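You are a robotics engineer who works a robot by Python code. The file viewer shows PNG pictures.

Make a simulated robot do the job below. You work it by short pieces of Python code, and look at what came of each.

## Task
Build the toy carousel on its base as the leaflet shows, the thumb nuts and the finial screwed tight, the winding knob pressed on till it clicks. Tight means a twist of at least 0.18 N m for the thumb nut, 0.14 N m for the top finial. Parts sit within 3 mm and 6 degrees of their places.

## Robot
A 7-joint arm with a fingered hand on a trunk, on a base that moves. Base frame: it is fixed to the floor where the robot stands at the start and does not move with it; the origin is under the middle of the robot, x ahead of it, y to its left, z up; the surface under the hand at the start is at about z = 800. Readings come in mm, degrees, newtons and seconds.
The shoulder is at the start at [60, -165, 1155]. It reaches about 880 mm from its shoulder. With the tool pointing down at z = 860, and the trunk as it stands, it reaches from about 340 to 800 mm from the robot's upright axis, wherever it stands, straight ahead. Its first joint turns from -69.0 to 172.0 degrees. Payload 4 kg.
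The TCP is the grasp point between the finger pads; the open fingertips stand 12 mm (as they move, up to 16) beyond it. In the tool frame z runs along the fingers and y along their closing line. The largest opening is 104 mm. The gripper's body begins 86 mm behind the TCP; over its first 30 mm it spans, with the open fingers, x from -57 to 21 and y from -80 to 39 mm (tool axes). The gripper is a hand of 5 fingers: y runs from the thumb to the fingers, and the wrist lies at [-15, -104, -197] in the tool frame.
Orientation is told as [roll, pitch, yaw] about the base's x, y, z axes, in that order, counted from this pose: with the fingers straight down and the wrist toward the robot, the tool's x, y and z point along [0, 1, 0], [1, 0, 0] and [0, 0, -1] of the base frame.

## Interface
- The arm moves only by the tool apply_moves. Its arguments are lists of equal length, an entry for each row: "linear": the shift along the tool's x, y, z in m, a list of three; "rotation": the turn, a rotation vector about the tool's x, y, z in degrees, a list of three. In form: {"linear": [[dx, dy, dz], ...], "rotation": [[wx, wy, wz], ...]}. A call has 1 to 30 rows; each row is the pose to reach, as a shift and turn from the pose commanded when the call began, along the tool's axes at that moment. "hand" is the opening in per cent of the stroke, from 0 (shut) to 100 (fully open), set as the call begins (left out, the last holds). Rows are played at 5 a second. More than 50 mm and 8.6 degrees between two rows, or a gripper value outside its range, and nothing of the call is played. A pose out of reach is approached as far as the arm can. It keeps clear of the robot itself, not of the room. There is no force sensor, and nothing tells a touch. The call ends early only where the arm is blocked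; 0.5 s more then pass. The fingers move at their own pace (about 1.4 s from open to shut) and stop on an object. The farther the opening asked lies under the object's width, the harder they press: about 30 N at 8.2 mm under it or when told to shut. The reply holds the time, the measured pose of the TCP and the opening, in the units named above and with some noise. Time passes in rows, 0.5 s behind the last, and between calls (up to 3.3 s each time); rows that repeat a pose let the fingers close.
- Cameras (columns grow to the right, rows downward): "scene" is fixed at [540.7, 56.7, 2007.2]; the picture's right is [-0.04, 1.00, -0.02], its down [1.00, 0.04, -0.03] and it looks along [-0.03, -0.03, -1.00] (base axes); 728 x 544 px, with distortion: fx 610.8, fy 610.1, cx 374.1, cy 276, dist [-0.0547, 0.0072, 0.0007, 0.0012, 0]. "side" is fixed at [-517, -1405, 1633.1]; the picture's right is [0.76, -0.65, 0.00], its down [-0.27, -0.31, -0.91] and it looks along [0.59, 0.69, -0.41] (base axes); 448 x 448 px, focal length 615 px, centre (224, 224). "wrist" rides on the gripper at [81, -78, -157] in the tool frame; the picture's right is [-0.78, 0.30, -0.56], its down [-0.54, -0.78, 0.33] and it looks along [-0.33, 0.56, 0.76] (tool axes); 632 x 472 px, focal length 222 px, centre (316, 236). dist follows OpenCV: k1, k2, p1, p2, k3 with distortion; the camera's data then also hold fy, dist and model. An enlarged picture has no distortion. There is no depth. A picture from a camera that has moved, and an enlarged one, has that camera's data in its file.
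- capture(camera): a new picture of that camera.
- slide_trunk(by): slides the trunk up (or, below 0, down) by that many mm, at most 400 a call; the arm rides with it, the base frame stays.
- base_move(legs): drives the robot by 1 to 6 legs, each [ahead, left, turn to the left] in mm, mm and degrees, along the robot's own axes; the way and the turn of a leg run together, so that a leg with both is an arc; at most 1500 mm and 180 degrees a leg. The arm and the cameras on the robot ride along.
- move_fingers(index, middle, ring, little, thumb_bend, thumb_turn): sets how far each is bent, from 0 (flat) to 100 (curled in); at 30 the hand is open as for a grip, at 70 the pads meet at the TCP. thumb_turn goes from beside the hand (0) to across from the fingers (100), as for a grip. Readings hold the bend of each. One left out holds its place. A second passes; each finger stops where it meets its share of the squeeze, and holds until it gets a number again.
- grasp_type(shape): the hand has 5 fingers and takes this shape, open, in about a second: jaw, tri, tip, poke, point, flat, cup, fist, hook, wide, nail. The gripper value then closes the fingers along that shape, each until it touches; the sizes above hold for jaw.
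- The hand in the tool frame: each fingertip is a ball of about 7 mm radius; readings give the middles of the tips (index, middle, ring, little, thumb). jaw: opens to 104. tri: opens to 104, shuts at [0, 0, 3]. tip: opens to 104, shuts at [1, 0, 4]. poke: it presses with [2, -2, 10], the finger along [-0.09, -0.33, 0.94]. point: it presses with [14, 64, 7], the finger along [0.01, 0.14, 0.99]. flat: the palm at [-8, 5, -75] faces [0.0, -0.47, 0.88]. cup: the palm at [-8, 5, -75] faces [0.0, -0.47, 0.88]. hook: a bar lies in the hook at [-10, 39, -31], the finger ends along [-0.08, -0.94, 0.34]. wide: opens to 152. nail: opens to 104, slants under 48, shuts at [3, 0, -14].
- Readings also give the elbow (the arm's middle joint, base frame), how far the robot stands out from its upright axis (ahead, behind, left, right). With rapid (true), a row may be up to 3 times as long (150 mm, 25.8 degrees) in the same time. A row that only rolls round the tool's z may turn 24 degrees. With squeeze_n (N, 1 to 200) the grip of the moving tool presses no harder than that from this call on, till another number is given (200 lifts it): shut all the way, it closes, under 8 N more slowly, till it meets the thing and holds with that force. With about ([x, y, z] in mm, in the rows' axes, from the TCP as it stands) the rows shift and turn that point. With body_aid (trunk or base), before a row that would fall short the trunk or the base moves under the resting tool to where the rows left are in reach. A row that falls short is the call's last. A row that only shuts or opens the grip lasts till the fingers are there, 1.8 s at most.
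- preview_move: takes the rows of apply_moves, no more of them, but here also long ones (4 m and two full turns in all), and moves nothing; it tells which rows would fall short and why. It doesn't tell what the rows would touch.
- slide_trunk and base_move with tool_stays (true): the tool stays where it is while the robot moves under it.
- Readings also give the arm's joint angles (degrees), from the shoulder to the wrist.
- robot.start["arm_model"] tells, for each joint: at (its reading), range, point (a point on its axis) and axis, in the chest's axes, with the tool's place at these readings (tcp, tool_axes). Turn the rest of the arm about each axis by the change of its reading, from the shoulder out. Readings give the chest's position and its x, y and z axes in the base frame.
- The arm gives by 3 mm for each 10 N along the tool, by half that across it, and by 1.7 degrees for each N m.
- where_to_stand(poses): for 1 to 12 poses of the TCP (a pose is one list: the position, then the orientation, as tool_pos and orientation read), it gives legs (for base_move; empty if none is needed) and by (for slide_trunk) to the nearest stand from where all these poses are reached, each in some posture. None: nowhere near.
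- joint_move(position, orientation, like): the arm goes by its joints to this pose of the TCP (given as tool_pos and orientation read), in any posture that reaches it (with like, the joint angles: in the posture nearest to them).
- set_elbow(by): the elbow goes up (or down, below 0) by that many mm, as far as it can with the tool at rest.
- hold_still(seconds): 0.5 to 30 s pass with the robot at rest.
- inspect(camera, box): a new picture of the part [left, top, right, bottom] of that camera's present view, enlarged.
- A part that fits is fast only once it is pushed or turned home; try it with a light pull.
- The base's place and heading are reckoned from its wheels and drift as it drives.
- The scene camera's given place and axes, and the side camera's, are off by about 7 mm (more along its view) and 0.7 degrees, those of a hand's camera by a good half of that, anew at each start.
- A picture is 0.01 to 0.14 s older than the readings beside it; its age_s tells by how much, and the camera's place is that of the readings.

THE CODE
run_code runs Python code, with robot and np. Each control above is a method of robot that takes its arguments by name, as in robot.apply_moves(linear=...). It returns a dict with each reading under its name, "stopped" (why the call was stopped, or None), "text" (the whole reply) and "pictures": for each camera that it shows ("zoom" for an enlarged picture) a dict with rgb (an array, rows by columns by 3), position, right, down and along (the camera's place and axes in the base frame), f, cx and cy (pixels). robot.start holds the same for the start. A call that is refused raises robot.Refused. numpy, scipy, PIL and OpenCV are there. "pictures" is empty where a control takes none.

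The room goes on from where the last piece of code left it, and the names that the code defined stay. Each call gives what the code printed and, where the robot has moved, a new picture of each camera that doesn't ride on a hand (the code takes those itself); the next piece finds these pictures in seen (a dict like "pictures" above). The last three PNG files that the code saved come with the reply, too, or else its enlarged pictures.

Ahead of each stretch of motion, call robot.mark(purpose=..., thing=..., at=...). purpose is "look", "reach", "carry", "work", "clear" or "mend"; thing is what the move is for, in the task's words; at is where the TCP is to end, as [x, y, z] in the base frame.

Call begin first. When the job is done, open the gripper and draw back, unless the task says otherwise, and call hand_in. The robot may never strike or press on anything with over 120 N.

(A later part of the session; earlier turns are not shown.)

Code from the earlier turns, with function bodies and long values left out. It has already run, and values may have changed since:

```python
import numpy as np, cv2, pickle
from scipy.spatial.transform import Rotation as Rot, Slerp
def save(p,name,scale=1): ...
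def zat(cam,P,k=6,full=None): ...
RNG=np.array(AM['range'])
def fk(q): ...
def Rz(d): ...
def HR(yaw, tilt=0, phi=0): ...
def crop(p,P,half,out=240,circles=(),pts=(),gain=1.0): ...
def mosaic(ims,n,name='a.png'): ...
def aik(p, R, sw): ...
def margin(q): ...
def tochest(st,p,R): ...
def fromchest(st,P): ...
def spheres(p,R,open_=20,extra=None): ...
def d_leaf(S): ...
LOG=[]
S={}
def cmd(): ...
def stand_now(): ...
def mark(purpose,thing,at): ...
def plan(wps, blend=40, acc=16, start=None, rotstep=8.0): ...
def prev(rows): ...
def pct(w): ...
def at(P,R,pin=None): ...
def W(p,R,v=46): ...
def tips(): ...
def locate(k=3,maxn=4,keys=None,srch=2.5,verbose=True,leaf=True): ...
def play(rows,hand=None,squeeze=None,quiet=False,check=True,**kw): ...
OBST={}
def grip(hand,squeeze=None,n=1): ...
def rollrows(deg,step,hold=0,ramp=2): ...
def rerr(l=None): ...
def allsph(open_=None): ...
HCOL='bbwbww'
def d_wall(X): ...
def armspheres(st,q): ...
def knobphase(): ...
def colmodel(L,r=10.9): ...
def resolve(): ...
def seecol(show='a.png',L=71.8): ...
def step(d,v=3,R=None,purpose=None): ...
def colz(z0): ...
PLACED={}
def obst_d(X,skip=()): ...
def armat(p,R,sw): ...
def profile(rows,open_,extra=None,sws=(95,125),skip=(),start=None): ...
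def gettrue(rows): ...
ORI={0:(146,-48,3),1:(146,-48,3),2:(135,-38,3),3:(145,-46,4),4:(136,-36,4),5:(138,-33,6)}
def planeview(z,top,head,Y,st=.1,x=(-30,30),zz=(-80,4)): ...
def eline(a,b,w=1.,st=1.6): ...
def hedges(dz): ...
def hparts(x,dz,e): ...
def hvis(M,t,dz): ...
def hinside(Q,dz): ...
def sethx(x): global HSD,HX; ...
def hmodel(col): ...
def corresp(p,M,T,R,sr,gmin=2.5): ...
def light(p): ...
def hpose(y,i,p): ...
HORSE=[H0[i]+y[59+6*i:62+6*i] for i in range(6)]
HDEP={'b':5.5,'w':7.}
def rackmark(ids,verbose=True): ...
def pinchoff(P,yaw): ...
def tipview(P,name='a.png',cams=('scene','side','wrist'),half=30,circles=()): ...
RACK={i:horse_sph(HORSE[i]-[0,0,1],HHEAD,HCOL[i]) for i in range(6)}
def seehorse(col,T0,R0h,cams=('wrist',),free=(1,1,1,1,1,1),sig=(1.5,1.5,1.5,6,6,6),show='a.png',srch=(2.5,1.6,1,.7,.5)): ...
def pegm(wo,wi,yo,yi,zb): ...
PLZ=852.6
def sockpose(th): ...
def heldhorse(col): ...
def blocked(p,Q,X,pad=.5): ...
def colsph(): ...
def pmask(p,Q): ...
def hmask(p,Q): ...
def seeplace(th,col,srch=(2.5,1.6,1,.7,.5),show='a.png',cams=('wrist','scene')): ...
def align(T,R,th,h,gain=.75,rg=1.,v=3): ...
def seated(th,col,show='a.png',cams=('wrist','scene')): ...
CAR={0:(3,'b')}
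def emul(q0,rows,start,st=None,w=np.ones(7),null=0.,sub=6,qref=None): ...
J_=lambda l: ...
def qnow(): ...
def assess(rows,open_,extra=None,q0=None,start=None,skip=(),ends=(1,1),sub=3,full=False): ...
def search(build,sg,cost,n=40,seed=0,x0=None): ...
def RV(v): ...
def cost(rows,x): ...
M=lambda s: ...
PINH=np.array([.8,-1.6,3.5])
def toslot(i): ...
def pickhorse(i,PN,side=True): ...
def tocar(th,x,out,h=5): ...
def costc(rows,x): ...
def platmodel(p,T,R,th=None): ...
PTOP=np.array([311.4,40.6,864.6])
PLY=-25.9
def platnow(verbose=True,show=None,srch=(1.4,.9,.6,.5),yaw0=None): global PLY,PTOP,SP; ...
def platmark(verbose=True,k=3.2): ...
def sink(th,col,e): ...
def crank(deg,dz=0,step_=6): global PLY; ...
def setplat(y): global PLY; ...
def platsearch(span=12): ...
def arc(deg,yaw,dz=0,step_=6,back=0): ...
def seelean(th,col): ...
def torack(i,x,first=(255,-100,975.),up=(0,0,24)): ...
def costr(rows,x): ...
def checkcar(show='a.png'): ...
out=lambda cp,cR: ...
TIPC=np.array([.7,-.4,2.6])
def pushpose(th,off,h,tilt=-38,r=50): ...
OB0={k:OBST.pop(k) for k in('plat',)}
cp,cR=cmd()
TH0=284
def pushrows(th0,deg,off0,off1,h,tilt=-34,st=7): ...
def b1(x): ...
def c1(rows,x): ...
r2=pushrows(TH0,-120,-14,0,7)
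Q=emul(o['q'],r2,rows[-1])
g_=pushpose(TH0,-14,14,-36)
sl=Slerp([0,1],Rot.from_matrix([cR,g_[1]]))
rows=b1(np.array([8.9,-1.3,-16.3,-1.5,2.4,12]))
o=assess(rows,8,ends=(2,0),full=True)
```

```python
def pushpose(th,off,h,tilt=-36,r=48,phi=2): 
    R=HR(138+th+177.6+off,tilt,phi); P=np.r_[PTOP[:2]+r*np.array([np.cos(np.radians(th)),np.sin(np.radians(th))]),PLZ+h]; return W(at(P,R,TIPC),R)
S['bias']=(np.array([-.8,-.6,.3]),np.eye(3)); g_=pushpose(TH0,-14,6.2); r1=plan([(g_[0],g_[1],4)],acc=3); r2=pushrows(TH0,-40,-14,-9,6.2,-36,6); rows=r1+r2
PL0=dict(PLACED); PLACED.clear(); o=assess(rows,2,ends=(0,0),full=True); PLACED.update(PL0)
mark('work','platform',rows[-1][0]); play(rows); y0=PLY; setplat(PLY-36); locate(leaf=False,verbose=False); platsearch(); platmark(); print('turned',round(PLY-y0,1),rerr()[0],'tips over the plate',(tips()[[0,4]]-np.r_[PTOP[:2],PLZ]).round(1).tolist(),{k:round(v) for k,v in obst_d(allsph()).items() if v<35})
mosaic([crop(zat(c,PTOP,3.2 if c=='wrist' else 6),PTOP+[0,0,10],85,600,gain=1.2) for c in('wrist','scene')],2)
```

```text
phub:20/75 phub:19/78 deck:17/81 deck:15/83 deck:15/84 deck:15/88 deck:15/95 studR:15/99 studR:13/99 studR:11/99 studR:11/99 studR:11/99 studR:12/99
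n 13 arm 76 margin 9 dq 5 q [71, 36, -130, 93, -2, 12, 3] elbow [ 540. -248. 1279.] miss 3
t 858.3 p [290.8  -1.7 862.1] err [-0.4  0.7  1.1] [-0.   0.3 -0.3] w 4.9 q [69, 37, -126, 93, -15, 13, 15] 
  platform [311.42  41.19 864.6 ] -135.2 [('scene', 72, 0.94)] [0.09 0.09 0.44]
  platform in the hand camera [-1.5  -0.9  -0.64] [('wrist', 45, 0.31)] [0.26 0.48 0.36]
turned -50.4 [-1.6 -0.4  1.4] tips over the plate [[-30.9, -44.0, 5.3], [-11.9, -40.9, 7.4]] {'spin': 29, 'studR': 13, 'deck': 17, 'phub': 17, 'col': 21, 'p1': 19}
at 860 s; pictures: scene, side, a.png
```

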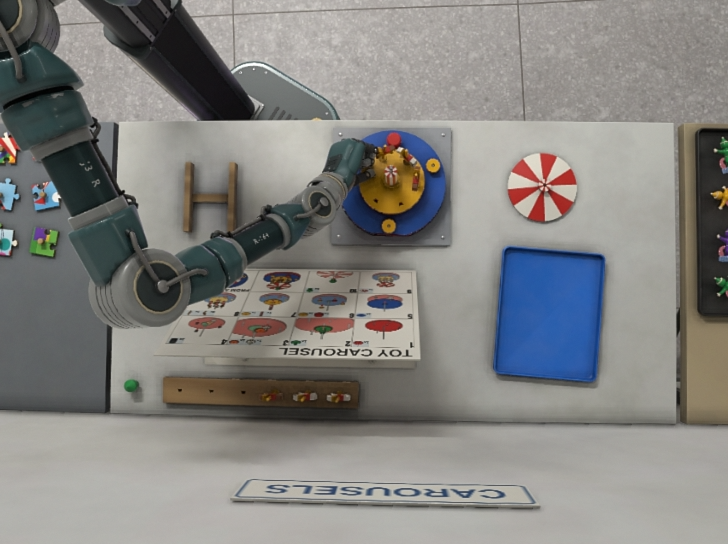

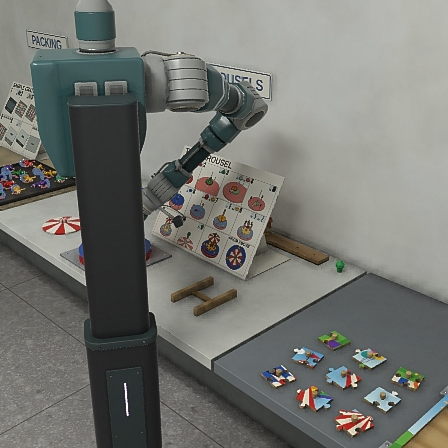

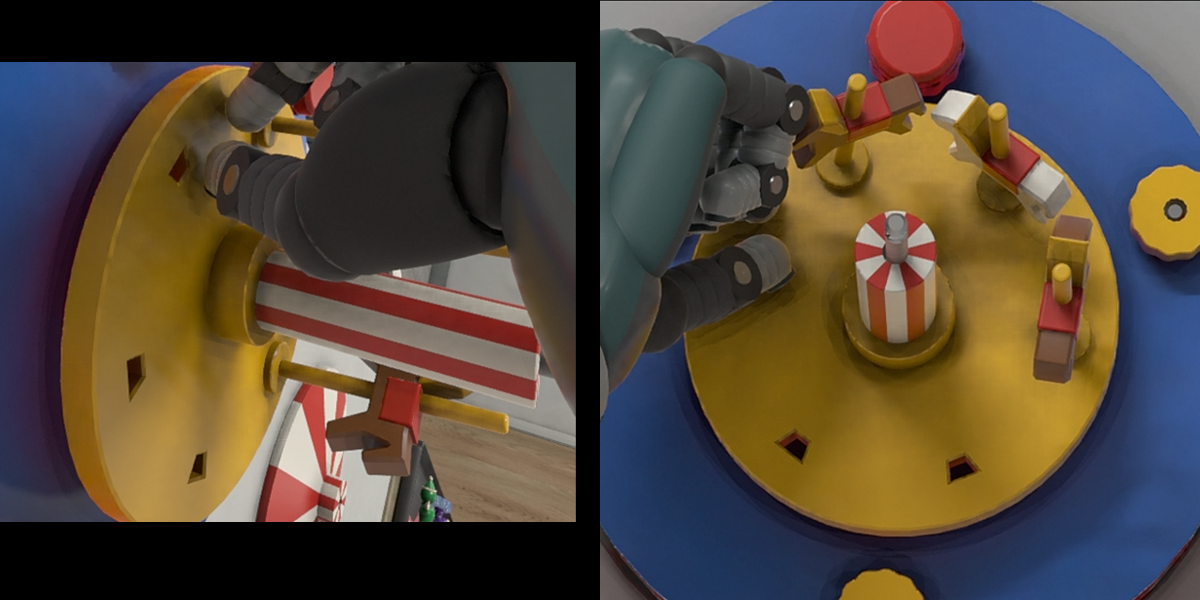

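```python
setplat(-96); platsearch(6); print(PLY)
IDX=np.array(S['r']['fingertips'])[0]; print(IDX)
def nosepose(a,ahead,h=63.5,off=0,tilt=-38):
    # index tip in front of the horse whose socket is at angle a
    R=HR(138+a+177.6+off,tilt,0); P=np.r_[PTOP[:2],PLZ+h]+Rz(a)@[48,ahead,0]; return W(at(P,R,IDX),R)
a0=PLY+300; S['bias']=(np.array([-1.0,-.4,.8]),np.eye(3)); g_=nosepose(a0,27,off=8); cp,cR=cmd(); f=Rz(a0+115)@[1,0,0]
rows=plan([(cp+f*12+[0,0,12],cR,10),(g_[0]+f*12+[0,0,-4],g_[1],20),(g_[0],g_[1],8)],blend=[8,8],acc=8); rows+=[rows[-1]]; o=assess(rows,4,ends=(0,0),full=True); print(prev(rows))
```

```text
platform [311.49  41.14 864.6 ] -95.4 [('scene', 92, 0.87)] [0.08 0.1  0.22]
-95.4
[1.3 9.  4.3]
p1:-5/99 p1:0/99 p1:5/99 p1:12/99 p1:9/99 p1:9/99 p1:6/99 p1:4/99 p1:4/99
n 9 arm 128 margin 20 dq 7 q [67, 46, -121, 111, -10, -12, 19] elbow [ 561. -303. 1276.] miss 3
every row is in reach
at 860 s; pictures: scene, side, 4950_zoom.png, 4952_zoom.png
```

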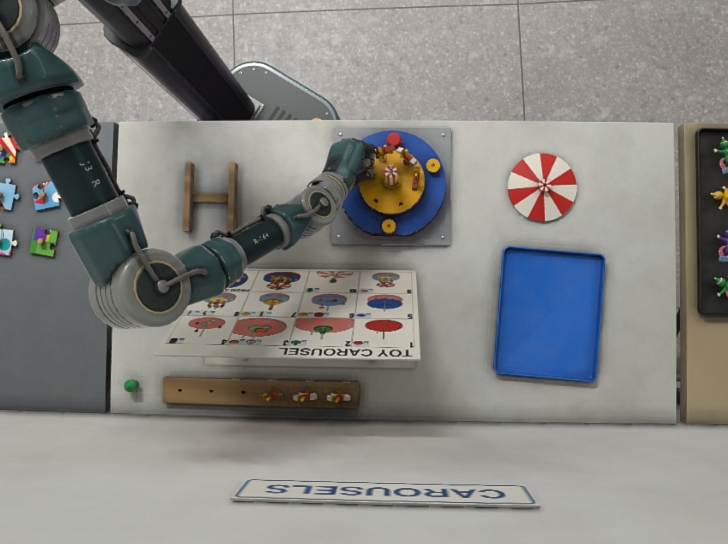

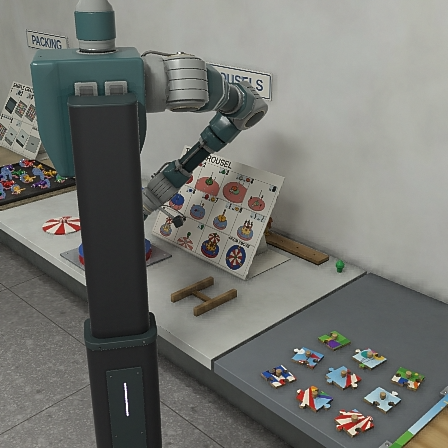

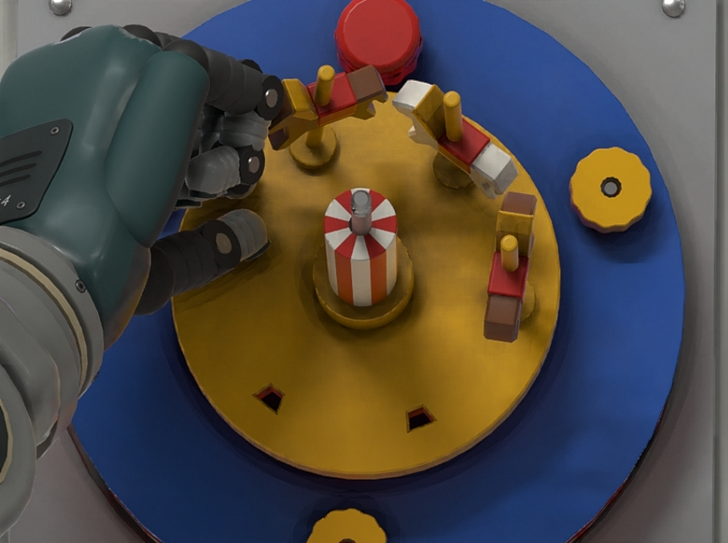

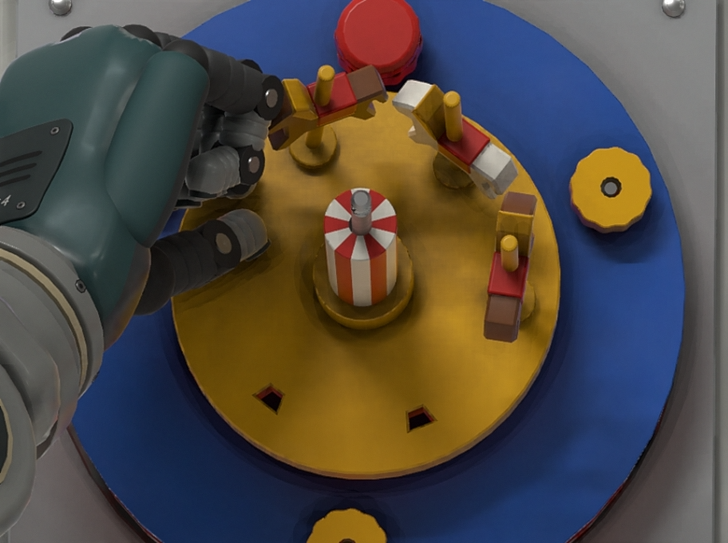

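```python
rows=plan([(cp+f*15+[0,0,8],cR,10),(g_[0]+f*14+[0,0,-4],g_[1],20),(g_[0],g_[1],8)],blend=[8,8],acc=8); rows+=[rows[-1]]
mark('mend','platform',g_[0]); play(rows); locate(leaf=False,verbose=False); platsearch(4); platmark(); a0=PLY+300; T,R=seated(a0,'b',show='b.png')
def idxrel(a): return (Rz(-a)@(tips()[0]-np.r_[PTOP[:2],PLZ])).round(1)
print('index (radial, ahead, h)',idxrel(a0),rerr()[0],{k:round(v) for k,v in obst_d(allsph()).items() if v<35}); checkcar()
```

```text
t 862.2 p [287.5  -5.9 919.1] err [-1.1  0.5 -0.4] [-0.2 -0.1 -0. ] w 4.2 q [68, 45, -121, 111, -10, -12, 18] 
  platform [311.73  41.15 864.6 ] -95.6 [('scene', 115, 0.9)] [0.07 0.07 0.18]
  platform in the hand camera [ 0.54 -0.89 -0.1 ] [('wrist', 124, 0.84)] [0.07 0.21 0.18]
horse at 204: top [-0.2  0.2  0.4] collar [ 0.  -0.3  0.4] tilt [-0.2  0.4] yaw 1.4 [('wrist', 140, 0.76), ('scene', 165, 0.57)]
index (radial, ahead, h) [48.6 25.8 63.2] [-2.   0.6  0.5] {'spin': 33, 'col': 31, 'p1': 3}
  platform [311.72  41.18 864.6 ] -95.7 [('scene', 116, 0.89)] [0.07 0.07 0.18]
  horse 0 b at 84: top [-0.5  0. ] collar [-0.1 -0.4] tilt [-0.4  0.4] yaw -0.5 [('scene', 253, 0.83)]
  horse 2 w at 144: top [-0.2 -0.1] collar [0.4 0. ] tilt [-0.5 -0.1] yaw 0.6 [('scene', 249, 0.76)]
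  horse 1 b at 204: top [0.4 0.3] collar [-0.6 -0.3] tilt [0.8 0.5] yaw 1.3 [('scene', 207, 0.65)]
at 862 s; pictures: scene, side, b.png, a.png
```

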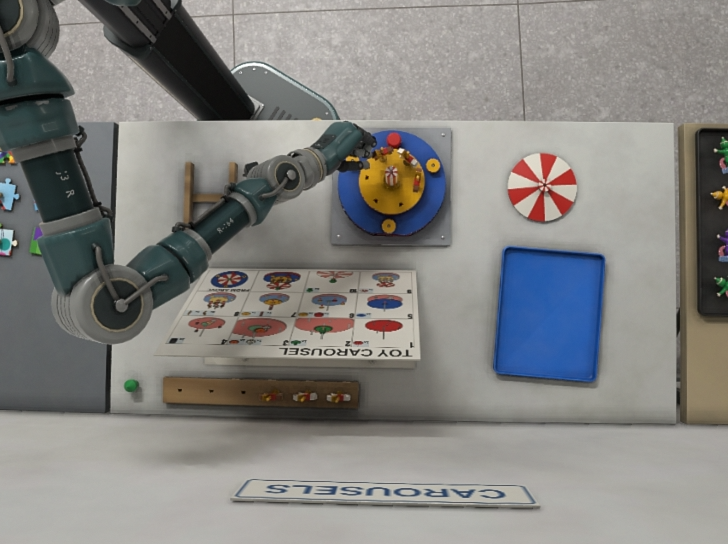

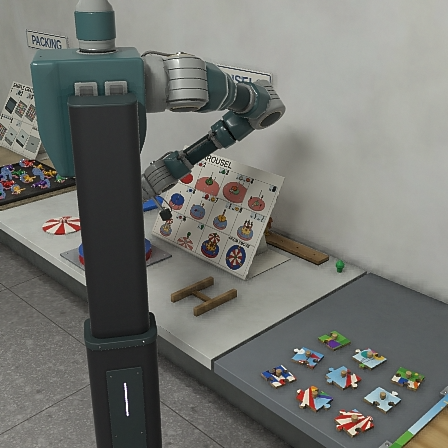

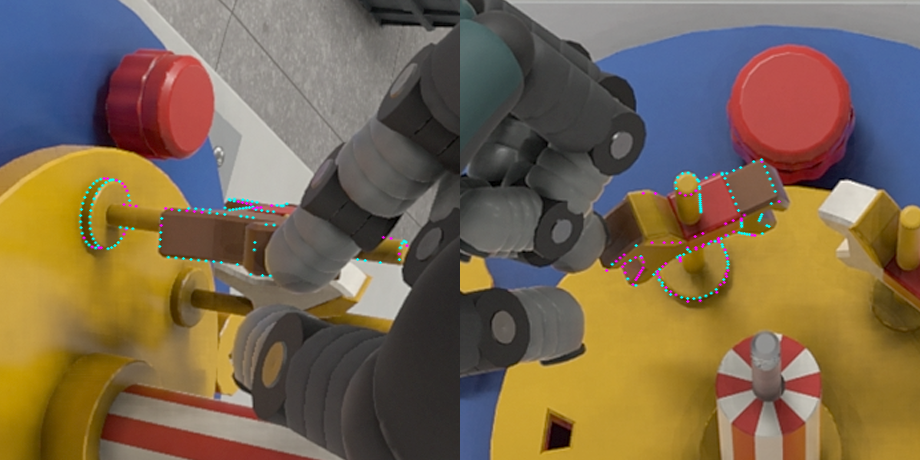

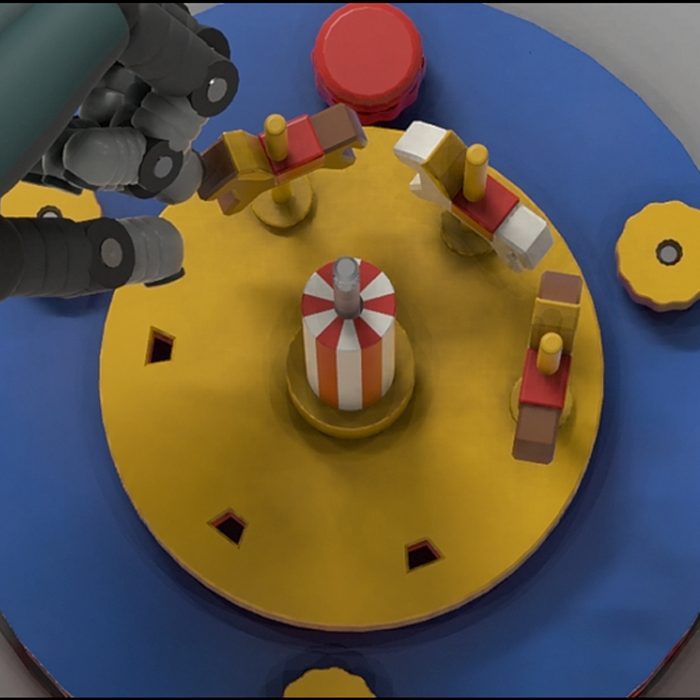

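```python
def pushnose(a_from,a_to,off0,off1,ah=13.5,st=7,h=63.5):
    A=rollrows(a_to-a_from,st); return [nosepose(a_from+x_,ah,h,off0+(off1-off0)*x_/(a_to-a_from))[:2] for x_ in A]
S['bias']=(np.array([-1.2,.4,.5]),np.eye(3)); a0=PLY+300; g_=nosepose(a0,13.5,off=8); r1=plan([(g_[0],g_[1],4.5)],acc=3)[:-1]
ra=r1+pushnose(a0,150,8,16); rb=pushnose(150,95,16,24); PL0=dict(PLACED); PLACED.clear(); o=assess(ra,4,ends=(0,0),full=True); o2=assess(rb,4,ends=(0,0),q0=o['q'],start=ra[-1],full=True); PLACED.update(PL0)
if o['m']>12:
    mark('work','platform',ra[-1][0]); play(ra); y0=PLY; setplat(PLY+150-a0); locate(leaf=False,verbose=False); platsearch(16); platmark(); print('turned',round(PLY-y0,1),'index',idxrel(PLY+300),rerr()[0])
    mosaic([crop(zat(c,PTOP,3.2 if c=='wrist' else 6),PTOP+[0,0,20],85,600,gain=1.2) for c in('wrist','scene')],2)
```

```text
col:28/99 col:26/99 col:23/99 col:22/99 col:21/99 col:21/99 col:21/99 col:20/99 col:20/99 col:20/99 col:20/99 col:19/99 col:19/99
n 13 arm 126 margin 26 dq 7 q [50, 29, -102, 109, -9, -65, 36] elbow [ 489. -257. 1179.] miss 3
col:19/99 col:19/99 col:19/99 col:18/99 col:18/99 col:18/99 col:18/99 col:17/99 col:17/99 col:17/99
n 10 arm 131 margin 17 dq 5 q [43, 9, -87, 87, -5, -98, 52] elbow [ 391. -201. 1135.] miss 3
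t 865.3 p [268.   46.1 920.6] err [0.  1.6 0.8] [ 0.1  0.1 -0.2] w 4.6 q [49, 29, -102, 110, -9, -65, 36] 
  platform [311.53  40.96 864.6 ] -150.9 [('scene', 116, 0.88)] [0.08 0.07 0.17]
  platform in the hand camera [-0.08  0.34 -0.7 ] [('wrist', 108, 0.6)] [0.21 0.17 0.23]
turned -55.2 index [47.2 13.6 62.9] [-0.6  0.5 -0.1]
at 865 s; pictures: scene, side, a.png
```

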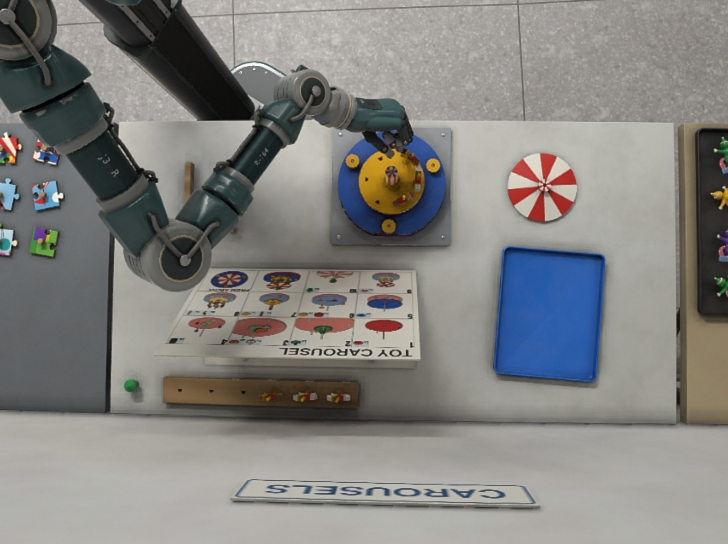

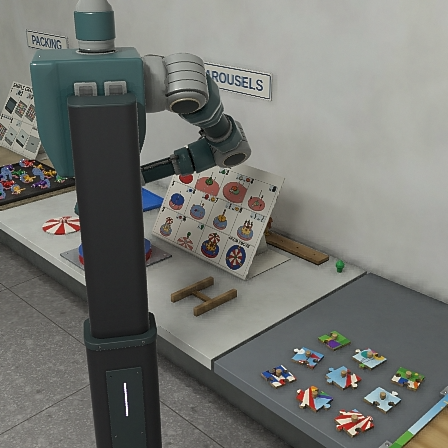

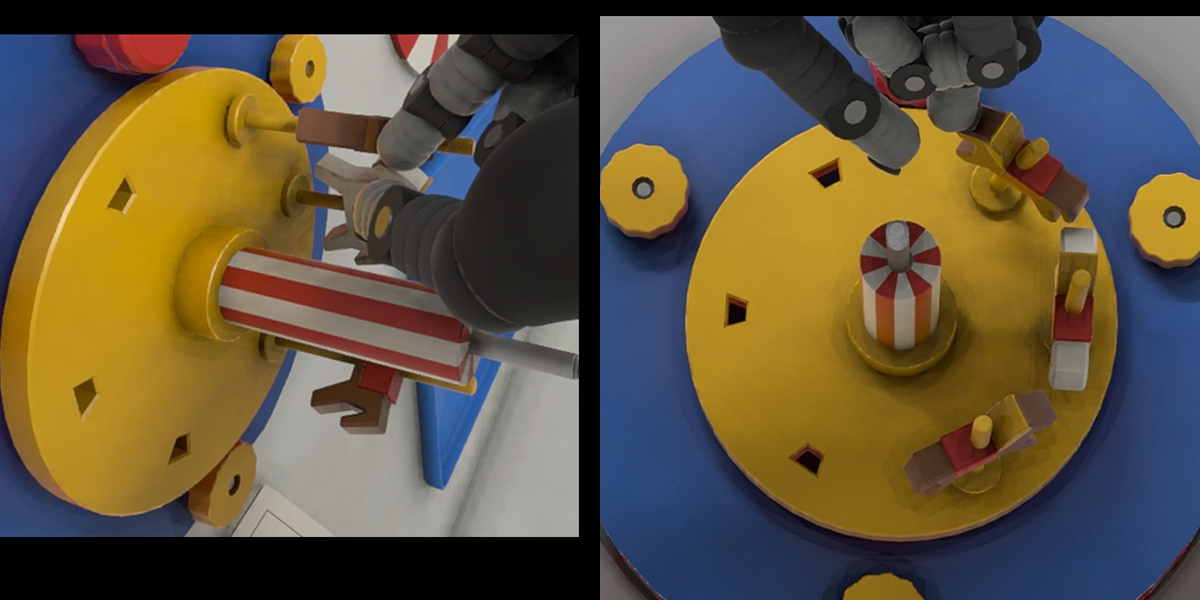

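```python
import inspect, glob
import re
def src(name):
    out=None
    fs=sorted(glob.glob('/workdir/runs/start0/lib*.py'),key=lambda s:int(re.findall(r'lib(\d*)\.py',s)[0] or 1))
    for f in fs:
        L=open(f).read().split('\n')
        for k,l in enumerate(L):
            if l.startswith('def '+name+'('):
                e=k+1
                while e<len(L) and (L[e].startswith(' ') or L[e]==''): e+=1
                out='\n'.join(L[k:e]).rstrip()
    return out
for n in ['play','mark','go','plan','W','at','HR','assess','emul','obst_d','cmd','tool','took']: print(src(n))
```

```text
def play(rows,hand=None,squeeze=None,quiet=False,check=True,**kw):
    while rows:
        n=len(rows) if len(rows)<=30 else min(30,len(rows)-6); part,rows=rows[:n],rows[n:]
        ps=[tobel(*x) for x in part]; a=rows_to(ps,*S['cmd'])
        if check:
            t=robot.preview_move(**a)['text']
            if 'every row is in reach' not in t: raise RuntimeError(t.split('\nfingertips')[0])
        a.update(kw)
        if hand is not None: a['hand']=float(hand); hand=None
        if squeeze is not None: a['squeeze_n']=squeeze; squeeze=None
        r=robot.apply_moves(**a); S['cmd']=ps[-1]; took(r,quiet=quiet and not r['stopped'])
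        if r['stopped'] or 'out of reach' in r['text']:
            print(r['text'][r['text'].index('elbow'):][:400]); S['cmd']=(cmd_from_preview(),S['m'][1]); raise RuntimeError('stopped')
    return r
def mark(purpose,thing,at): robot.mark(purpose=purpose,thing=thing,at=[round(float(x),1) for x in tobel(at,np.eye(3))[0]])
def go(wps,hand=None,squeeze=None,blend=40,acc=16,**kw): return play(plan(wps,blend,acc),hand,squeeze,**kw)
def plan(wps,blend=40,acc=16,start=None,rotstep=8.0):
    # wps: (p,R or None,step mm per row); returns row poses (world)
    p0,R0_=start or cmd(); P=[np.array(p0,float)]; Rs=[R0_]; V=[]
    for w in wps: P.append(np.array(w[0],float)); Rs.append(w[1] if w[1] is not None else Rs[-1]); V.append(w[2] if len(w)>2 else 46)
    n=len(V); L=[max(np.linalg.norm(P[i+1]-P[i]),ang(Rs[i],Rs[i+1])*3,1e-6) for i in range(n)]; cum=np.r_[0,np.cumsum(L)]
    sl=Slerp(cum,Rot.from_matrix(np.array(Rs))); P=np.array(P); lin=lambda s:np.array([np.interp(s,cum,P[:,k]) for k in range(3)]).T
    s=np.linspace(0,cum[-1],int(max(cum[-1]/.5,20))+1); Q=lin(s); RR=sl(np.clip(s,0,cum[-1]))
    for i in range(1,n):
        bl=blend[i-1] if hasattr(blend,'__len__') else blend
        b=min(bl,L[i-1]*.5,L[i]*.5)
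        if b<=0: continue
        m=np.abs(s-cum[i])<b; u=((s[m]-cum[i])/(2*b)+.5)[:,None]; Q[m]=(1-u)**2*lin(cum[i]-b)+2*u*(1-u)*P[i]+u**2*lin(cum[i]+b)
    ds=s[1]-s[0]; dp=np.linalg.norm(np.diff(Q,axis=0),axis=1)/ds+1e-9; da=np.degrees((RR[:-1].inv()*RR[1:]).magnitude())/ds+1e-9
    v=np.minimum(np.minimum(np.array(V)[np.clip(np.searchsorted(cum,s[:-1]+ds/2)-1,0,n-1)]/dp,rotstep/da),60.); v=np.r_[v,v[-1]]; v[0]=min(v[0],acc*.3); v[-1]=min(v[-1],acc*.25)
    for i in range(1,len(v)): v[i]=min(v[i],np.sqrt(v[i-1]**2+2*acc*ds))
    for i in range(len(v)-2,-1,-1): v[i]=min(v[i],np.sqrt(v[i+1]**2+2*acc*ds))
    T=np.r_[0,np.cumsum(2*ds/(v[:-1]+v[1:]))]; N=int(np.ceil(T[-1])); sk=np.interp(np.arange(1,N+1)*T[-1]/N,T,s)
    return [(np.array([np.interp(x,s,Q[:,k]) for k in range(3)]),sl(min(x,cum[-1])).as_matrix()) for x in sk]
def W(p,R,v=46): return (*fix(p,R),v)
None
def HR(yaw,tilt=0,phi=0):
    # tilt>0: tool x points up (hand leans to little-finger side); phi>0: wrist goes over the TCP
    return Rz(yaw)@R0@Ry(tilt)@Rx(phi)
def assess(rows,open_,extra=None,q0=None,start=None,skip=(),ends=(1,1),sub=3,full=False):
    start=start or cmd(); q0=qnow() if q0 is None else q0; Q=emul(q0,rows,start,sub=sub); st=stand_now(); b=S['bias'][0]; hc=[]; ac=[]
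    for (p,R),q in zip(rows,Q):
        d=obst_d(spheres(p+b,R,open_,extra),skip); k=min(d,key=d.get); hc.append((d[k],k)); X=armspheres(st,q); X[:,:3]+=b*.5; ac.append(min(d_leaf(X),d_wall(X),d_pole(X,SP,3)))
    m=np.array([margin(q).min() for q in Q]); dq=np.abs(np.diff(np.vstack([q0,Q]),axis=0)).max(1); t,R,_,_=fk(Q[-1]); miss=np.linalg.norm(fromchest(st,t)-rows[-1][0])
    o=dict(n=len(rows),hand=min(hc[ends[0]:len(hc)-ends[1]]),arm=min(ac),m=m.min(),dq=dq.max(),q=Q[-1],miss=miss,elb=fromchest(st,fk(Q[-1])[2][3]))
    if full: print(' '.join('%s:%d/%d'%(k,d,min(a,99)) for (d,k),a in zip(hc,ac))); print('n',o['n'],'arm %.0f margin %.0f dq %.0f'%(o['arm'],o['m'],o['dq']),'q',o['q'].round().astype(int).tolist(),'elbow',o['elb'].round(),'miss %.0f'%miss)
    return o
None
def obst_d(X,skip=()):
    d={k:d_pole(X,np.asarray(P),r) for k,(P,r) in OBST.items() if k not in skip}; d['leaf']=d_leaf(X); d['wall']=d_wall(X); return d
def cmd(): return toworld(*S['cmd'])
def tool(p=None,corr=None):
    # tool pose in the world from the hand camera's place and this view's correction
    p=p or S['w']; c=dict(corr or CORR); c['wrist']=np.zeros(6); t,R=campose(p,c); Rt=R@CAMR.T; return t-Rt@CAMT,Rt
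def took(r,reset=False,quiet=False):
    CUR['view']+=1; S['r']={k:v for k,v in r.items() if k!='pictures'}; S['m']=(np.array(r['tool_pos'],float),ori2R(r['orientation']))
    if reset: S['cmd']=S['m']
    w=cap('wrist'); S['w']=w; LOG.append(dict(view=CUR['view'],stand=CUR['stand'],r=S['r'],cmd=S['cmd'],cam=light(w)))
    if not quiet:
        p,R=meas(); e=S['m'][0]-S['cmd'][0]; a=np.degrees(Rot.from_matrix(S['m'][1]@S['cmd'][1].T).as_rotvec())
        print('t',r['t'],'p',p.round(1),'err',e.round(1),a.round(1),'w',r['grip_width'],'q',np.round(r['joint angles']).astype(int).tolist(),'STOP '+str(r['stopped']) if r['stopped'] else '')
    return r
at 865 s; pictures: none, as the robot has not moved
```

```python
assess(rb,4,full=True)
mark('work','platform',rb[-1][0]); play(rb)
setplat(PLY-55); platsearch(); print(PLY, idxrel(PLY+300))
save(crop(zat('scene',PTOP+[0,0,20],5),PTOP+[0,0,20],100,700,gain=1.2),'a.png')
```

```text
p1:-7/99 p1:-7/99 p1:-6/99 p1:-6/99 p1:-1/99 p1:-1/99 p1:-3/99 p1:-4/99 p1:-3/99 p1:-2/99
n 10 arm 131 margin 17 dq 5 q [43, 9, -87, 88, -6, -98, 52] elbow [ 390. -203. 1134.] miss 2
t 867.8 p [292.   79.4 919.1] err [ 0.7  0.3 -0.7] [ 0.  -0.1 -0.4] w 4.1 q [43, 9, -86, 87, -6, -98, 52] 
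  platform [311.68  40.67 864.6 ] 152.3 [('scene', 114, 0.88)] [0.08 0.07 0.2 ]
-207.69999999999996 [48.  14.6 63.3]
at 868 s; pictures: scene, side, a.png
```

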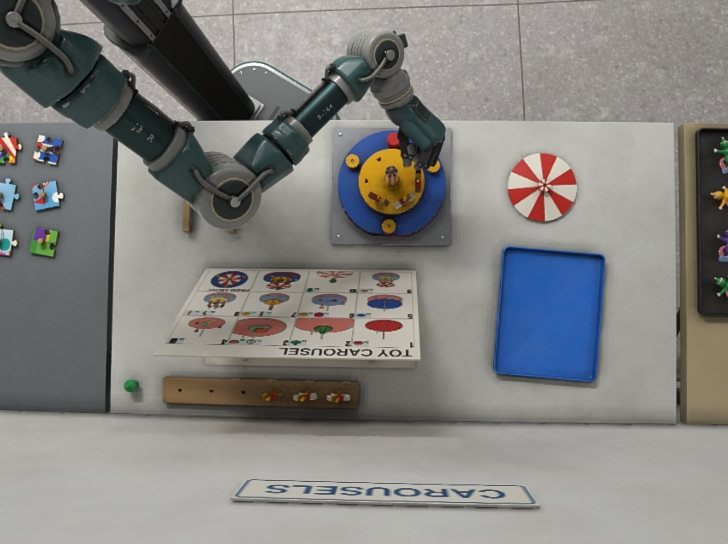

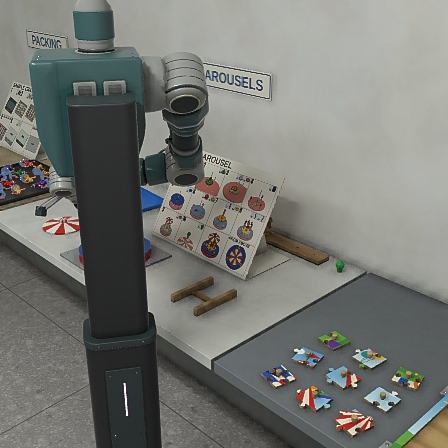

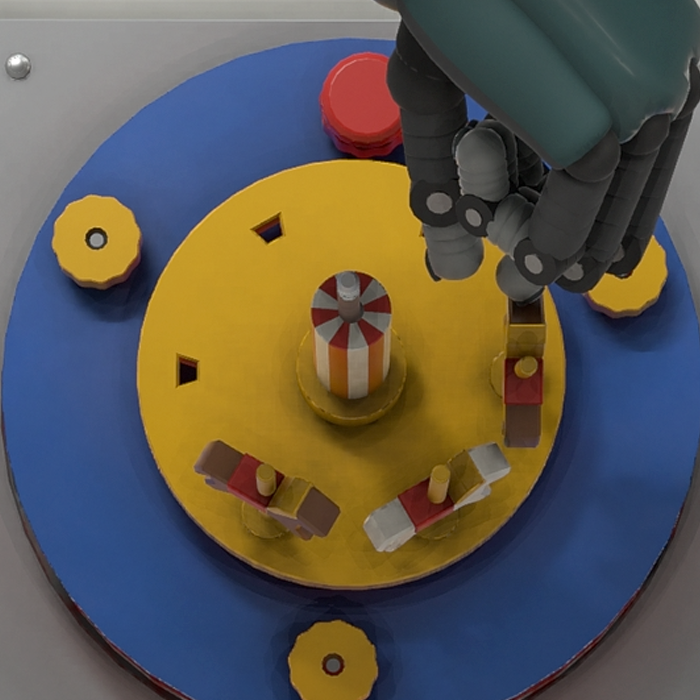

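```python
print(list(OBST.keys()),list(OB0.keys()),list(RACK.keys()),list(PLACED.keys()),S['bias'],S['model'],ORI,HDEP)
for n in ['search','rackmark','pinchoff','tipview','seeplace','obst_d','spheres']: print(src(n))
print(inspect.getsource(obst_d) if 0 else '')
```

```text
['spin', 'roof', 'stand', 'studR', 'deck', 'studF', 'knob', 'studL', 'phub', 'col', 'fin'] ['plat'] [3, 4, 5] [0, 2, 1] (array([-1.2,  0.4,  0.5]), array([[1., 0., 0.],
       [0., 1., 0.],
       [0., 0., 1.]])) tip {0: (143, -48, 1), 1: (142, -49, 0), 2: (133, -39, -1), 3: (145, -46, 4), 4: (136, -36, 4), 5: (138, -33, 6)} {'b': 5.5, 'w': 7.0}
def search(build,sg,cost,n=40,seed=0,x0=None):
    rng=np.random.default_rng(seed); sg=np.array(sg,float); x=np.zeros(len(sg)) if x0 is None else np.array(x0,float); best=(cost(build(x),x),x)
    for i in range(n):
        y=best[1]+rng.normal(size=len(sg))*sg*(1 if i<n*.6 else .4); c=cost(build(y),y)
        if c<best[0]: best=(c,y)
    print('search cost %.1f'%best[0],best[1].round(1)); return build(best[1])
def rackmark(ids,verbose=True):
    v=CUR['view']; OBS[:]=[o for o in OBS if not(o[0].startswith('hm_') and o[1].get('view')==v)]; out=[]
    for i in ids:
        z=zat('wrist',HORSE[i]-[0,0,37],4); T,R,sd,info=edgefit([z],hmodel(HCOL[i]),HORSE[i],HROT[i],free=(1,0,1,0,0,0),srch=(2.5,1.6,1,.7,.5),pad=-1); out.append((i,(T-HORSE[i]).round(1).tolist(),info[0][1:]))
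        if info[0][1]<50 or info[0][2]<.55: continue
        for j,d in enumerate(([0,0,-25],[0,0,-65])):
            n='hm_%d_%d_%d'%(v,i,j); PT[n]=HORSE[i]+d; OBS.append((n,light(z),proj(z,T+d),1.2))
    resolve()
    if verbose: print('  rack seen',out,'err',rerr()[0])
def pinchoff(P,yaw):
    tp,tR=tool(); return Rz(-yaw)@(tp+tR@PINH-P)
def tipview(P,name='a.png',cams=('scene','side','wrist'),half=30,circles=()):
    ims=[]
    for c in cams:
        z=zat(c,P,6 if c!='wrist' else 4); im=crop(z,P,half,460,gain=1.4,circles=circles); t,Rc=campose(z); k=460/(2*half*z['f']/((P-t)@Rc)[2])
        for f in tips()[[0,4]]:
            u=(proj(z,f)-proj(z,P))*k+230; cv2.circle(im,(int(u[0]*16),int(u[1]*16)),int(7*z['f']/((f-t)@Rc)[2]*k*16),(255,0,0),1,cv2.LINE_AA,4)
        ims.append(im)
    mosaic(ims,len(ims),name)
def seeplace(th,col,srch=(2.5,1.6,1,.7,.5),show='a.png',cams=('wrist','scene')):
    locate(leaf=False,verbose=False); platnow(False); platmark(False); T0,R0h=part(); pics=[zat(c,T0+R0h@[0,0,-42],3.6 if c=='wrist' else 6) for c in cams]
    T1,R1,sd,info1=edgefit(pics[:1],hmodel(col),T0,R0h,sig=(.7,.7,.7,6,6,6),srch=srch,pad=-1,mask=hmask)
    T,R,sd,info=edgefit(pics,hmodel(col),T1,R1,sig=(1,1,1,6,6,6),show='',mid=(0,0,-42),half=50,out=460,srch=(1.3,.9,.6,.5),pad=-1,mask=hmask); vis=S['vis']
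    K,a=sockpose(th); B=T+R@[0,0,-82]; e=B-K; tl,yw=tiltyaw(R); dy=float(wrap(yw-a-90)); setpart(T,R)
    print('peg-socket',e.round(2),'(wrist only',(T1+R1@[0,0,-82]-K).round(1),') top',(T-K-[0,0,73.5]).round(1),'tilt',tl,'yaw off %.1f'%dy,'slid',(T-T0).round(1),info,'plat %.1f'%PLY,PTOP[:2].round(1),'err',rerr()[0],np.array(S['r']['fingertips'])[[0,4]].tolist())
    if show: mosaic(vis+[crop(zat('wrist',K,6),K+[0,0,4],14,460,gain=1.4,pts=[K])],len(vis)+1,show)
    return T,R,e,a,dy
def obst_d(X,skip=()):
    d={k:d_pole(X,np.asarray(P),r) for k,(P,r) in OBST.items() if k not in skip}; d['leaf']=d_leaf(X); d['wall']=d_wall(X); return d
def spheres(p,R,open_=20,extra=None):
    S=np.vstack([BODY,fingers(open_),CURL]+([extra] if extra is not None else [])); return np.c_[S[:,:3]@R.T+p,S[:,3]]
at 868 s; pictures: none, as the robot has not moved
```

```python
OBST.update(OB0)
S['bias']=(np.array([-.6,-.5,1.2]),np.eye(3))
def torack2(i,x,pre):
    cp,cR=cmd(); R=HR(*ORI[i]); PN=HORSE[i]-[0,0,HDEP[HCOL[i]]]; g_=W(at(PN,R,PINH),R); sl=Slerp([0,1],Rot.from_matrix([cR,R])); M=lambda s:sl(s).as_matrix(); G=g_[0]
    w=pre(cp,cR)+[(np.array([245+x[11],-100,975+x[12]]),RV(x[8:11])@M(.3),46),(np.array([450+x[0],-415,955+x[1]]),RV(x[2:5])@M(.7),46),(np.array([G[0]-28+x[5],-388,G[2]+52+x[6]]),R,46)]
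    w+=[(G+[-3+x[7],-12,36+x[6]*.5],R,36),(G+[0,0,12],R,18),(G,R,8)]
    rows=plan(w,blend=[14]*(len(w)-7)+[30,70,110,50,16,6],acc=14); return rows+[rows[-1]]
pre=lambda cp,cR:[(cp+[-14,-2,3],cR,10),(cp+[-50,-22,35],cR,30)]
x0_=np.zeros(13); x0_[8:11]=[0,0,55]; x0_[2:5]=[0,26,36]
rows=torack2(4,x0_,pre); o=assess(rows,20,ends=(2,4),full=True)
rows=search(lambda x:torack2(4,x,pre),[10,8,8,8,10,3,3,1,8,8,10,12,5],costr,n=45,x0=x0_); o=assess(rows,20,ends=(2,4),full=True)
```

```text
p1:1/99 p1:11/99 p1:32/99 col:51/99 col:53/99 col:54/99 col:60/99 col:68/99 col:79/99 col:93/99 col:107/99 studR:120/99 studR:125/99 studR:133/99 studR:150/99 stand:138/99 stand:132/99 stand:129/99 stand:126/99 stand:123/99 leaf:115/99 leaf:99/99 leaf:79/99 leaf:52/99 leaf:37/99 leaf:45/88 leaf:42/73 leaf:33/59 leaf:28/55 strut:29/51 strut:16/43 strut:14/22 leaf:15/21 leaf:14/25 h4:19/25 h4:10/22 h4:5/22 h4:4/22 h4:4/22
n 39 arm 21 margin 0 dq 66 q [77, 56, -146, 60, -132, -33, 172] elbow [ 579. -355. 1324.] miss 4
search cost 78.4 [ 19.5 -39.   11.8  -2.9  17.2   1.6  -5.    5.1  28.4  -0.3  -7.1  22.6   5.5]
p1:1/99 p1:11/99 p1:34/99 col:49/99 col:50/99 spin:73/99 spin:105/99 studR:137/99 stand:139/99 stand:122/99 stand:114/99 stand:107/99 stand:100/99 stand:94/99 leaf:91/99 leaf:75/99 leaf:62/99 leaf:44/99 leaf:45/99 leaf:47/80 leaf:40/60 leaf:33/54 leaf:35/49 strut:20/44 strut:15/28 leaf:22/22 leaf:18/27 h4:17/24 h4:9/23 h4:5/22 h4:4/22 h4:4/22
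n 32 arm 22 margin 0 dq 14 q [77, 56, -146, 60, -132, -33, 172] elbow [ 579. -355. 1324.] miss 4
at 868 s; pictures: none, as the robot has not moved
```

```python
for L in LOG:
    r=L['r']
    if r['t']>690 and r['tool_pos'][0]>690 and r['tool_pos'][2]<892: print(r['t'],np.round(r['tool_pos']),np.round(r['joint angles']).astype(int).tolist(),np.round(r['elbow']))
for n in ['emul','fk','aik','arm_opts','margin','stand_now','fromchest','tochest','fix']: print(src(n))
```

```text
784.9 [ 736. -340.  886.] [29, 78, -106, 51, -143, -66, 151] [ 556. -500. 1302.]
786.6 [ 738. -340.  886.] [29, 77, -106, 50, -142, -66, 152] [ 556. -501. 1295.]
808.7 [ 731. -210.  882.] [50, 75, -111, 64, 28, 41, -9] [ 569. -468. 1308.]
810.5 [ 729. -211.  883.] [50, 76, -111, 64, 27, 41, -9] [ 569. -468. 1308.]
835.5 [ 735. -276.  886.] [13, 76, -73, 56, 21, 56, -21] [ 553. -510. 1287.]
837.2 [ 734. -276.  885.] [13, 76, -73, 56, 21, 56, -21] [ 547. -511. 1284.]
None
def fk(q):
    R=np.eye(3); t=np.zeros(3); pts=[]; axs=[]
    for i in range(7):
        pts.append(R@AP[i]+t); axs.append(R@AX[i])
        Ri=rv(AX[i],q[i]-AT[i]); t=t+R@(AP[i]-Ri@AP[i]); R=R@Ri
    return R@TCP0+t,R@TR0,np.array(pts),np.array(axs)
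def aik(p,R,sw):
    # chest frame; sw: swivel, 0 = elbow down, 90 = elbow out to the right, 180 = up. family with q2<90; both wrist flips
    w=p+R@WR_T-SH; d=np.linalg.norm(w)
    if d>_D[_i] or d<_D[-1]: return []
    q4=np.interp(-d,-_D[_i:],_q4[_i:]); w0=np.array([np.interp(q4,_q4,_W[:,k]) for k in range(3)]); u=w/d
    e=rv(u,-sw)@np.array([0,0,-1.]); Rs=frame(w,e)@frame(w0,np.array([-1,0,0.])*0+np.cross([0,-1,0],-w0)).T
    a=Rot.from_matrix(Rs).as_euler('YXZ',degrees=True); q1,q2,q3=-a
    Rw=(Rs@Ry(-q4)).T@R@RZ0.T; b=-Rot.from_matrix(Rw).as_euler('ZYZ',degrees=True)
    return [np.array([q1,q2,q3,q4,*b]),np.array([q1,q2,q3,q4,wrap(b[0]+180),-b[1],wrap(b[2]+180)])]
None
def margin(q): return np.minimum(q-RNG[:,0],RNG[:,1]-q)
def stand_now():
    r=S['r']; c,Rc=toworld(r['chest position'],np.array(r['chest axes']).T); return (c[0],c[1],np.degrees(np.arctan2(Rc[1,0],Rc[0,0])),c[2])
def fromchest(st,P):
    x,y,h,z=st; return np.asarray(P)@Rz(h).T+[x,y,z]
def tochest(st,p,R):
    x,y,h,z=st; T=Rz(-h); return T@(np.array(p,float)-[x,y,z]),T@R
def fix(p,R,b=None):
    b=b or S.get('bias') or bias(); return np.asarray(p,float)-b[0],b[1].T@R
at 868 s; pictures: none, as the robot has not moved
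```

```python
st=stand_now()
def qsol(p,R,sw,fl=1):
    s=aik(*tochest(stand_now(),p,R),sw); 
    if not s: return None
    return s[0] if (s[0][5]>0)==(fl>0) else s[1]
def qpose(q):
    t,R,_,_=fk(q); st=stand_now(); return fromchest(st,t),Rz(st[2])@R
i=4; R=HR(*ORI[i]); PN=HORSE[i]-[0,0,HDEP['w']]; G=W(at(PN,R,PINH),R)[0]
for sw in (90,100,110,120,130,140):
    q=qsol(G,R,sw); qm=qsol(np.array([G[0]-28,-388,G[2]+52]),R,sw); X=armspheres(st,q)
    print(sw,q.round(),margin(q).min().round(),round(min(d_leaf(X),d_wall(X))),qm.round(),margin(qm).min().round())
cp,cR=cmd(); r0=plan(pre(cp,cR),blend=12,acc=14); Q=emul(qnow(),r0,cmd()); print(len(r0),Q[-1].round())
qa=Q[-1]; qb=qsol(np.array([G[0]-28,-388,G[2]+52]),R,120)
for s in np.linspace(0,1,11):
    p,R_=qpose(qa+(qb-qa)*s); d=obst_d(spheres(p,R_,20)); k=min(d,key=d.get); print(round(s,1),p.round(),k,round(d[k]),(R_[:,2]).round(2))
```

```text
90 [ 22.  59. -43.  59. -53.  37.  47.] 57.0 5 [-48.  53.  35.  76. -58.  59.  34.] 18.0
100 [ 30.  62. -58.  59. -40.  33.  40.] 57.0 12 [-54.  58.  32.  76. -47.  54.  29.] 12.0
110 [ 39.  64. -76.  59. -24.  30.  32.] 57.0 17 [-60.  63.  30.  76. -36.  49.  23.] 6.0
120 [ 50.  64. -94.  59.  -7.  29.  22.] 53.0 21 [-68.  68.  28.  76. -23.  46.  15.] -2.0
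130 [  61.   63. -112.   59.   11.   29.   12.] 35.0 23 [-76.  73.  28.  76.  -9.  45.   7.] -10.0
140 [  69.   60. -129.   59.   28.   31.    3.] 18.0 21 [-89.  79.  33.  76.   5.  44.  -2.] -23.0
5 [  42.    5.  -87.   94.   -7. -108.   52.]
0.0 [239.  60. 956.] p1 56 [ 0.6  -0.17 -0.78]
0.1 [265.  47. 889.] col 9 [ 0.44 -0.2  -0.88]
0.2 [308.  16. 827.] plat -39 [ 0.33 -0.2  -0.92]
0.3 [366. -35. 774.] deck -51 [ 0.27 -0.19 -0.94]
0.4 [ 433. -104.  738.] table -77 [ 0.28 -0.16 -0.95]
0.5 [ 502. -183.  724.] table -90 [ 0.33 -0.13 -0.94]
0.6 [ 569. -262.  737.] table -77 [ 0.41 -0.08 -0.91]
0.7 [ 627. -328.  773.] table -41 [ 0.49 -0.   -0.87]
0.8 [ 671. -372.  825.] table 11 [ 0.54  0.1  -0.83]
0.9 [ 697. -392.  882.] fin 56 [ 0.54  0.23 -0.81]
1.0 [ 704. -390.  936.] leaf 60 [ 0.46  0.37 -0.81]
at 868 s; pictures: none, as the robot has not moved
```

```python
import time
def wristpath(P,q0,qw):
    # P: TCP points; qw: wrist angles per point; the shoulder and elbow follow by least change
    q=np.array(q0,float); out=[]
    for p,w in zip(P,qw):
        q[4:]=w
        for it in range(8):
            t,R,pts,axs=fk(q); e=tochest(st,p,np.eye(3))[0]-t
            J=np.array([np.cross(axs[k],t-pts[k])*np.pi/180 for k in range(4)]).T; q[:4]+=J.T@np.linalg.solve(J@J.T+1e-3*np.eye(3),e)
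        out.append((q.copy(),*qpose(q)))
    return out
P=[[239,60,956],[240,-20,965],[250,-100,970],[300,-230,965],[380,-350,958],[470,-415,950],[590,-410,945],[704,-390,936]]
P=np.array(P,float); s=np.r_[0,np.cumsum(np.linalg.norm(np.diff(P,axis=0),axis=1))]; s/=s[-1]
for wend in ([0,55,-5],[20,55,-20]):
  o=wristpath(P,qa,[qa[4:]+(np.array(wend)-qa[4:])*x for x in s])
  for q,p,R_ in o: print(q.round(),p.round(),'z',R_[:,2].round(2),'to goal',np.degrees(Rot.from_matrix(R_@R.T).as_rotvec()).round())
t0=time.time(); costr(rows,x0_); print(time.time()-t0)
```

```text
[  42.    5.  -87.   94.   -7. -108.   52.] [239.  60. 956.] z [ 0.6  -0.17 -0.78] to goal [  4.  -2. -59.]
[ 38.  27. -89. 123.  -6. -92.  46.] [240. -20. 965.] z [ 0.44  0.06 -0.9 ] to goal [ -1.  10. -37.]
[ 35.  46. -92. 137.  -5. -75.  40.] [ 250. -100.  970.] z [ 0.33  0.12 -0.94] to goal [ -6.  15. -23.]
[ 31.  76. -98. 145.  -4. -46.  30.] [ 300. -230.  965.] z [ 0.25  0.06 -0.97] to goal [-15.  16. -11.]
[  29.  101. -103.  139.   -3.  -17.   20.] [ 380. -350.  958.] z [ 0.25 -0.02 -0.97] to goal [-23.  14.  -7.]
[  29.  109. -104.  124.   -2.    6.   12.] [ 470. -415.  950.] z [ 0.29  0.   -0.96] to goal [-23.  11.  -2.]
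[  33.  105. -101.  100.   -1.   31.    3.] [ 590. -410.  945.] z [ 0.33  0.21 -0.92] to goal [-14.   6.   8.]
[ 36.  92. -98.  69.   0.  55.  -5.] [ 704. -390.  936.] z [ 0.33  0.4  -0.86] to goal [-6.  1. 17.]
[  42.    5.  -87.   94.   -7. -108.   52.] [239.  60. 956.] z [ 0.6  -0.17 -0.78] to goal [  4.  -2. -59.]
[ 39.  27. -89. 122.  -4. -92.  44.] [240. -20. 965.] z [ 0.45  0.04 -0.89] to goal [ -2.  10. -36.]
[ 37.  45. -92. 137.  -1. -75.  37.] [ 250. -100.  970.] z [ 0.33  0.1  -0.94] to goal [ -8.  14. -21.]
[ 34.  75. -98. 145.   3. -46.  25.] [ 300. -230.  965.] z [ 0.25  0.03 -0.97] to goal [-18.  15.  -9.]
[  32.  101. -104.  139.    8.  -17.   11.] [ 380. -350.  958.] z [ 0.23 -0.05 -0.97] to goal [-24.  16.  -7.]
[  30.  109. -105.  124.   12.    6.    1.] [ 470. -415.  950.] z [ 0.27 -0.01 -0.96] to goal [-22.  13.  -6.]
[  32.  105. -104.  101.   16.   31.   -9.] [ 590. -410.  945.] z [ 0.36  0.23 -0.91] to goal [-10.   6.   1.]
[  33.   93. -103.   70.   20.   55.  -20.] [ 704. -390.  936.] z [ 0.41  0.48 -0.78] to goal [ 1. -3. 11.]
0.46207666397094727
at 868 s; pictures: none, as the robot has not moved
```

```python
print(RNG.round().tolist())
def torack3(i,x,pre,wend=(15,52,-15)):
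    cp,cR=cmd(); R=HR(*ORI[i]); PN=HORSE[i]-[0,0,HDEP[HCOL[i]]]; G=W(at(PN,R,PINH),R)[0]; w=pre(cp,cR)
    if S.get('preq') is None: S['preq']=emul(qnow(),plan(w,blend=12,acc=14),cmd())[-1]
    qa=S['preq']; M=np.array([G[0]-28+x[5],-388,G[2]+52+x[6]])
    P=np.array([w[-1][0],[262+x[8],-95,960+x[9]],[350+x[2],-270,950+x[3]],[480+x[0],-412,945+x[1]],M]); s=np.r_[0,np.cumsum(np.linalg.norm(np.diff(P,axis=0),axis=1))]; s/=s[-1]
    o=wristpath(P,qa,[qa[4:]+(np.array(wend)+[x[10],x[11],-x[10]]-qa[4:])*u for u in s**(1+x[4])])
    w=w+[(p,R_,46) for q,p,R_ in o[1:-1]]+[(M,R,46),(G+[-3+x[7],-12,36+x[6]*.5],R,36),(G+[0,0,12],R,18),(G,R,8)]
    rows=plan(w,blend=[14]*(len(w)-8)+[30,70,90,110,50,16,6],acc=14); return rows+[rows[-1]]
S['preq']=None
rows=torack3(4,np.zeros(12),pre); o=assess(rows,20,ends=(2,4),full=True)
def costr3(rows,x):
    o=assess(rows,20,ends=(2,4)); q=o['q']; return o['n']+2*max(0,16-o['hand'][0])+2*max(0,20-o['arm'])+max(0,15-o['m'])+.7*max(0,o['dq']-14)+30*(q[5]<0)
rows=search(lambda x:torack3(4,x,pre),[12,8,15,8,.1,4,4,1.5,8,5,8,5],costr3,n=50); o=assess(rows,20,ends=(2,4),full=True)
```

```text
[[-66.0, 170.0], [-23.0, 147.0], [-147.0, 147.0], [2.0, 144.0], [-164.0, 164.0], [-115.0, 115.0], [-172.0, 172.0]]
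p1:1/99 p1:11/99 p1:33/99 col:49/99 spin:47/99 spin:50/99 spin:63/99 spin:82/99 spin:104/99 studR:125/99 stand:129/99 stand:119/99 stand:114/99 stand:112/99 stand:111/99 stand:110/99 leaf:90/99 leaf:63/99 leaf:39/99 leaf:29/99 leaf:39/99 leaf:42/74 leaf:34/60 leaf:28/55 strut:30/50 strut:17/46 strut:14/24 leaf:15/20 leaf:13/23 h4:19/25 h4:10/24 h4:5/23 h4:4/20 h4:4/20
n 34 arm 20 margin 2 dq 12 q [62, 63, -114, 60, 14, 28, 10] elbow [ 574. -400. 1296.] miss 4
search cost 39.8 [ 63.1  29.9  -7.1 -82.3  -0.1  14.8 -12.9   3.2  21.4 -21.7 -27.   -1.6]
p1:1/99 p1:11/99 p1:34/99 col:47/99 spin:37/99 spin:43/99 spin:64/99 studR:81/99 studR:93/99 stand:84/99 stand:60/99 stand:48/99 stand:53/99 stand:68/99 stand:87/99 leaf:84/99 leaf:68/99 leaf:45/99 leaf:31/99 leaf:39/99 leaf:52/71 leaf:53/51 leaf:45/45 leaf:44/42 strut:26/38 strut:17/32 h3:22/20 leaf:19/23 h4:16/25 h4:9/23 h4:5/23 h4:4/21 h4:4/21
n 33 arm 21 margin 8 dq 12 q [70, 61, -129, 60, 29, 29, 1] elbow [ 578. -382. 1309.] miss 4
at 868 s; pictures: none, as the robot has not moved
```

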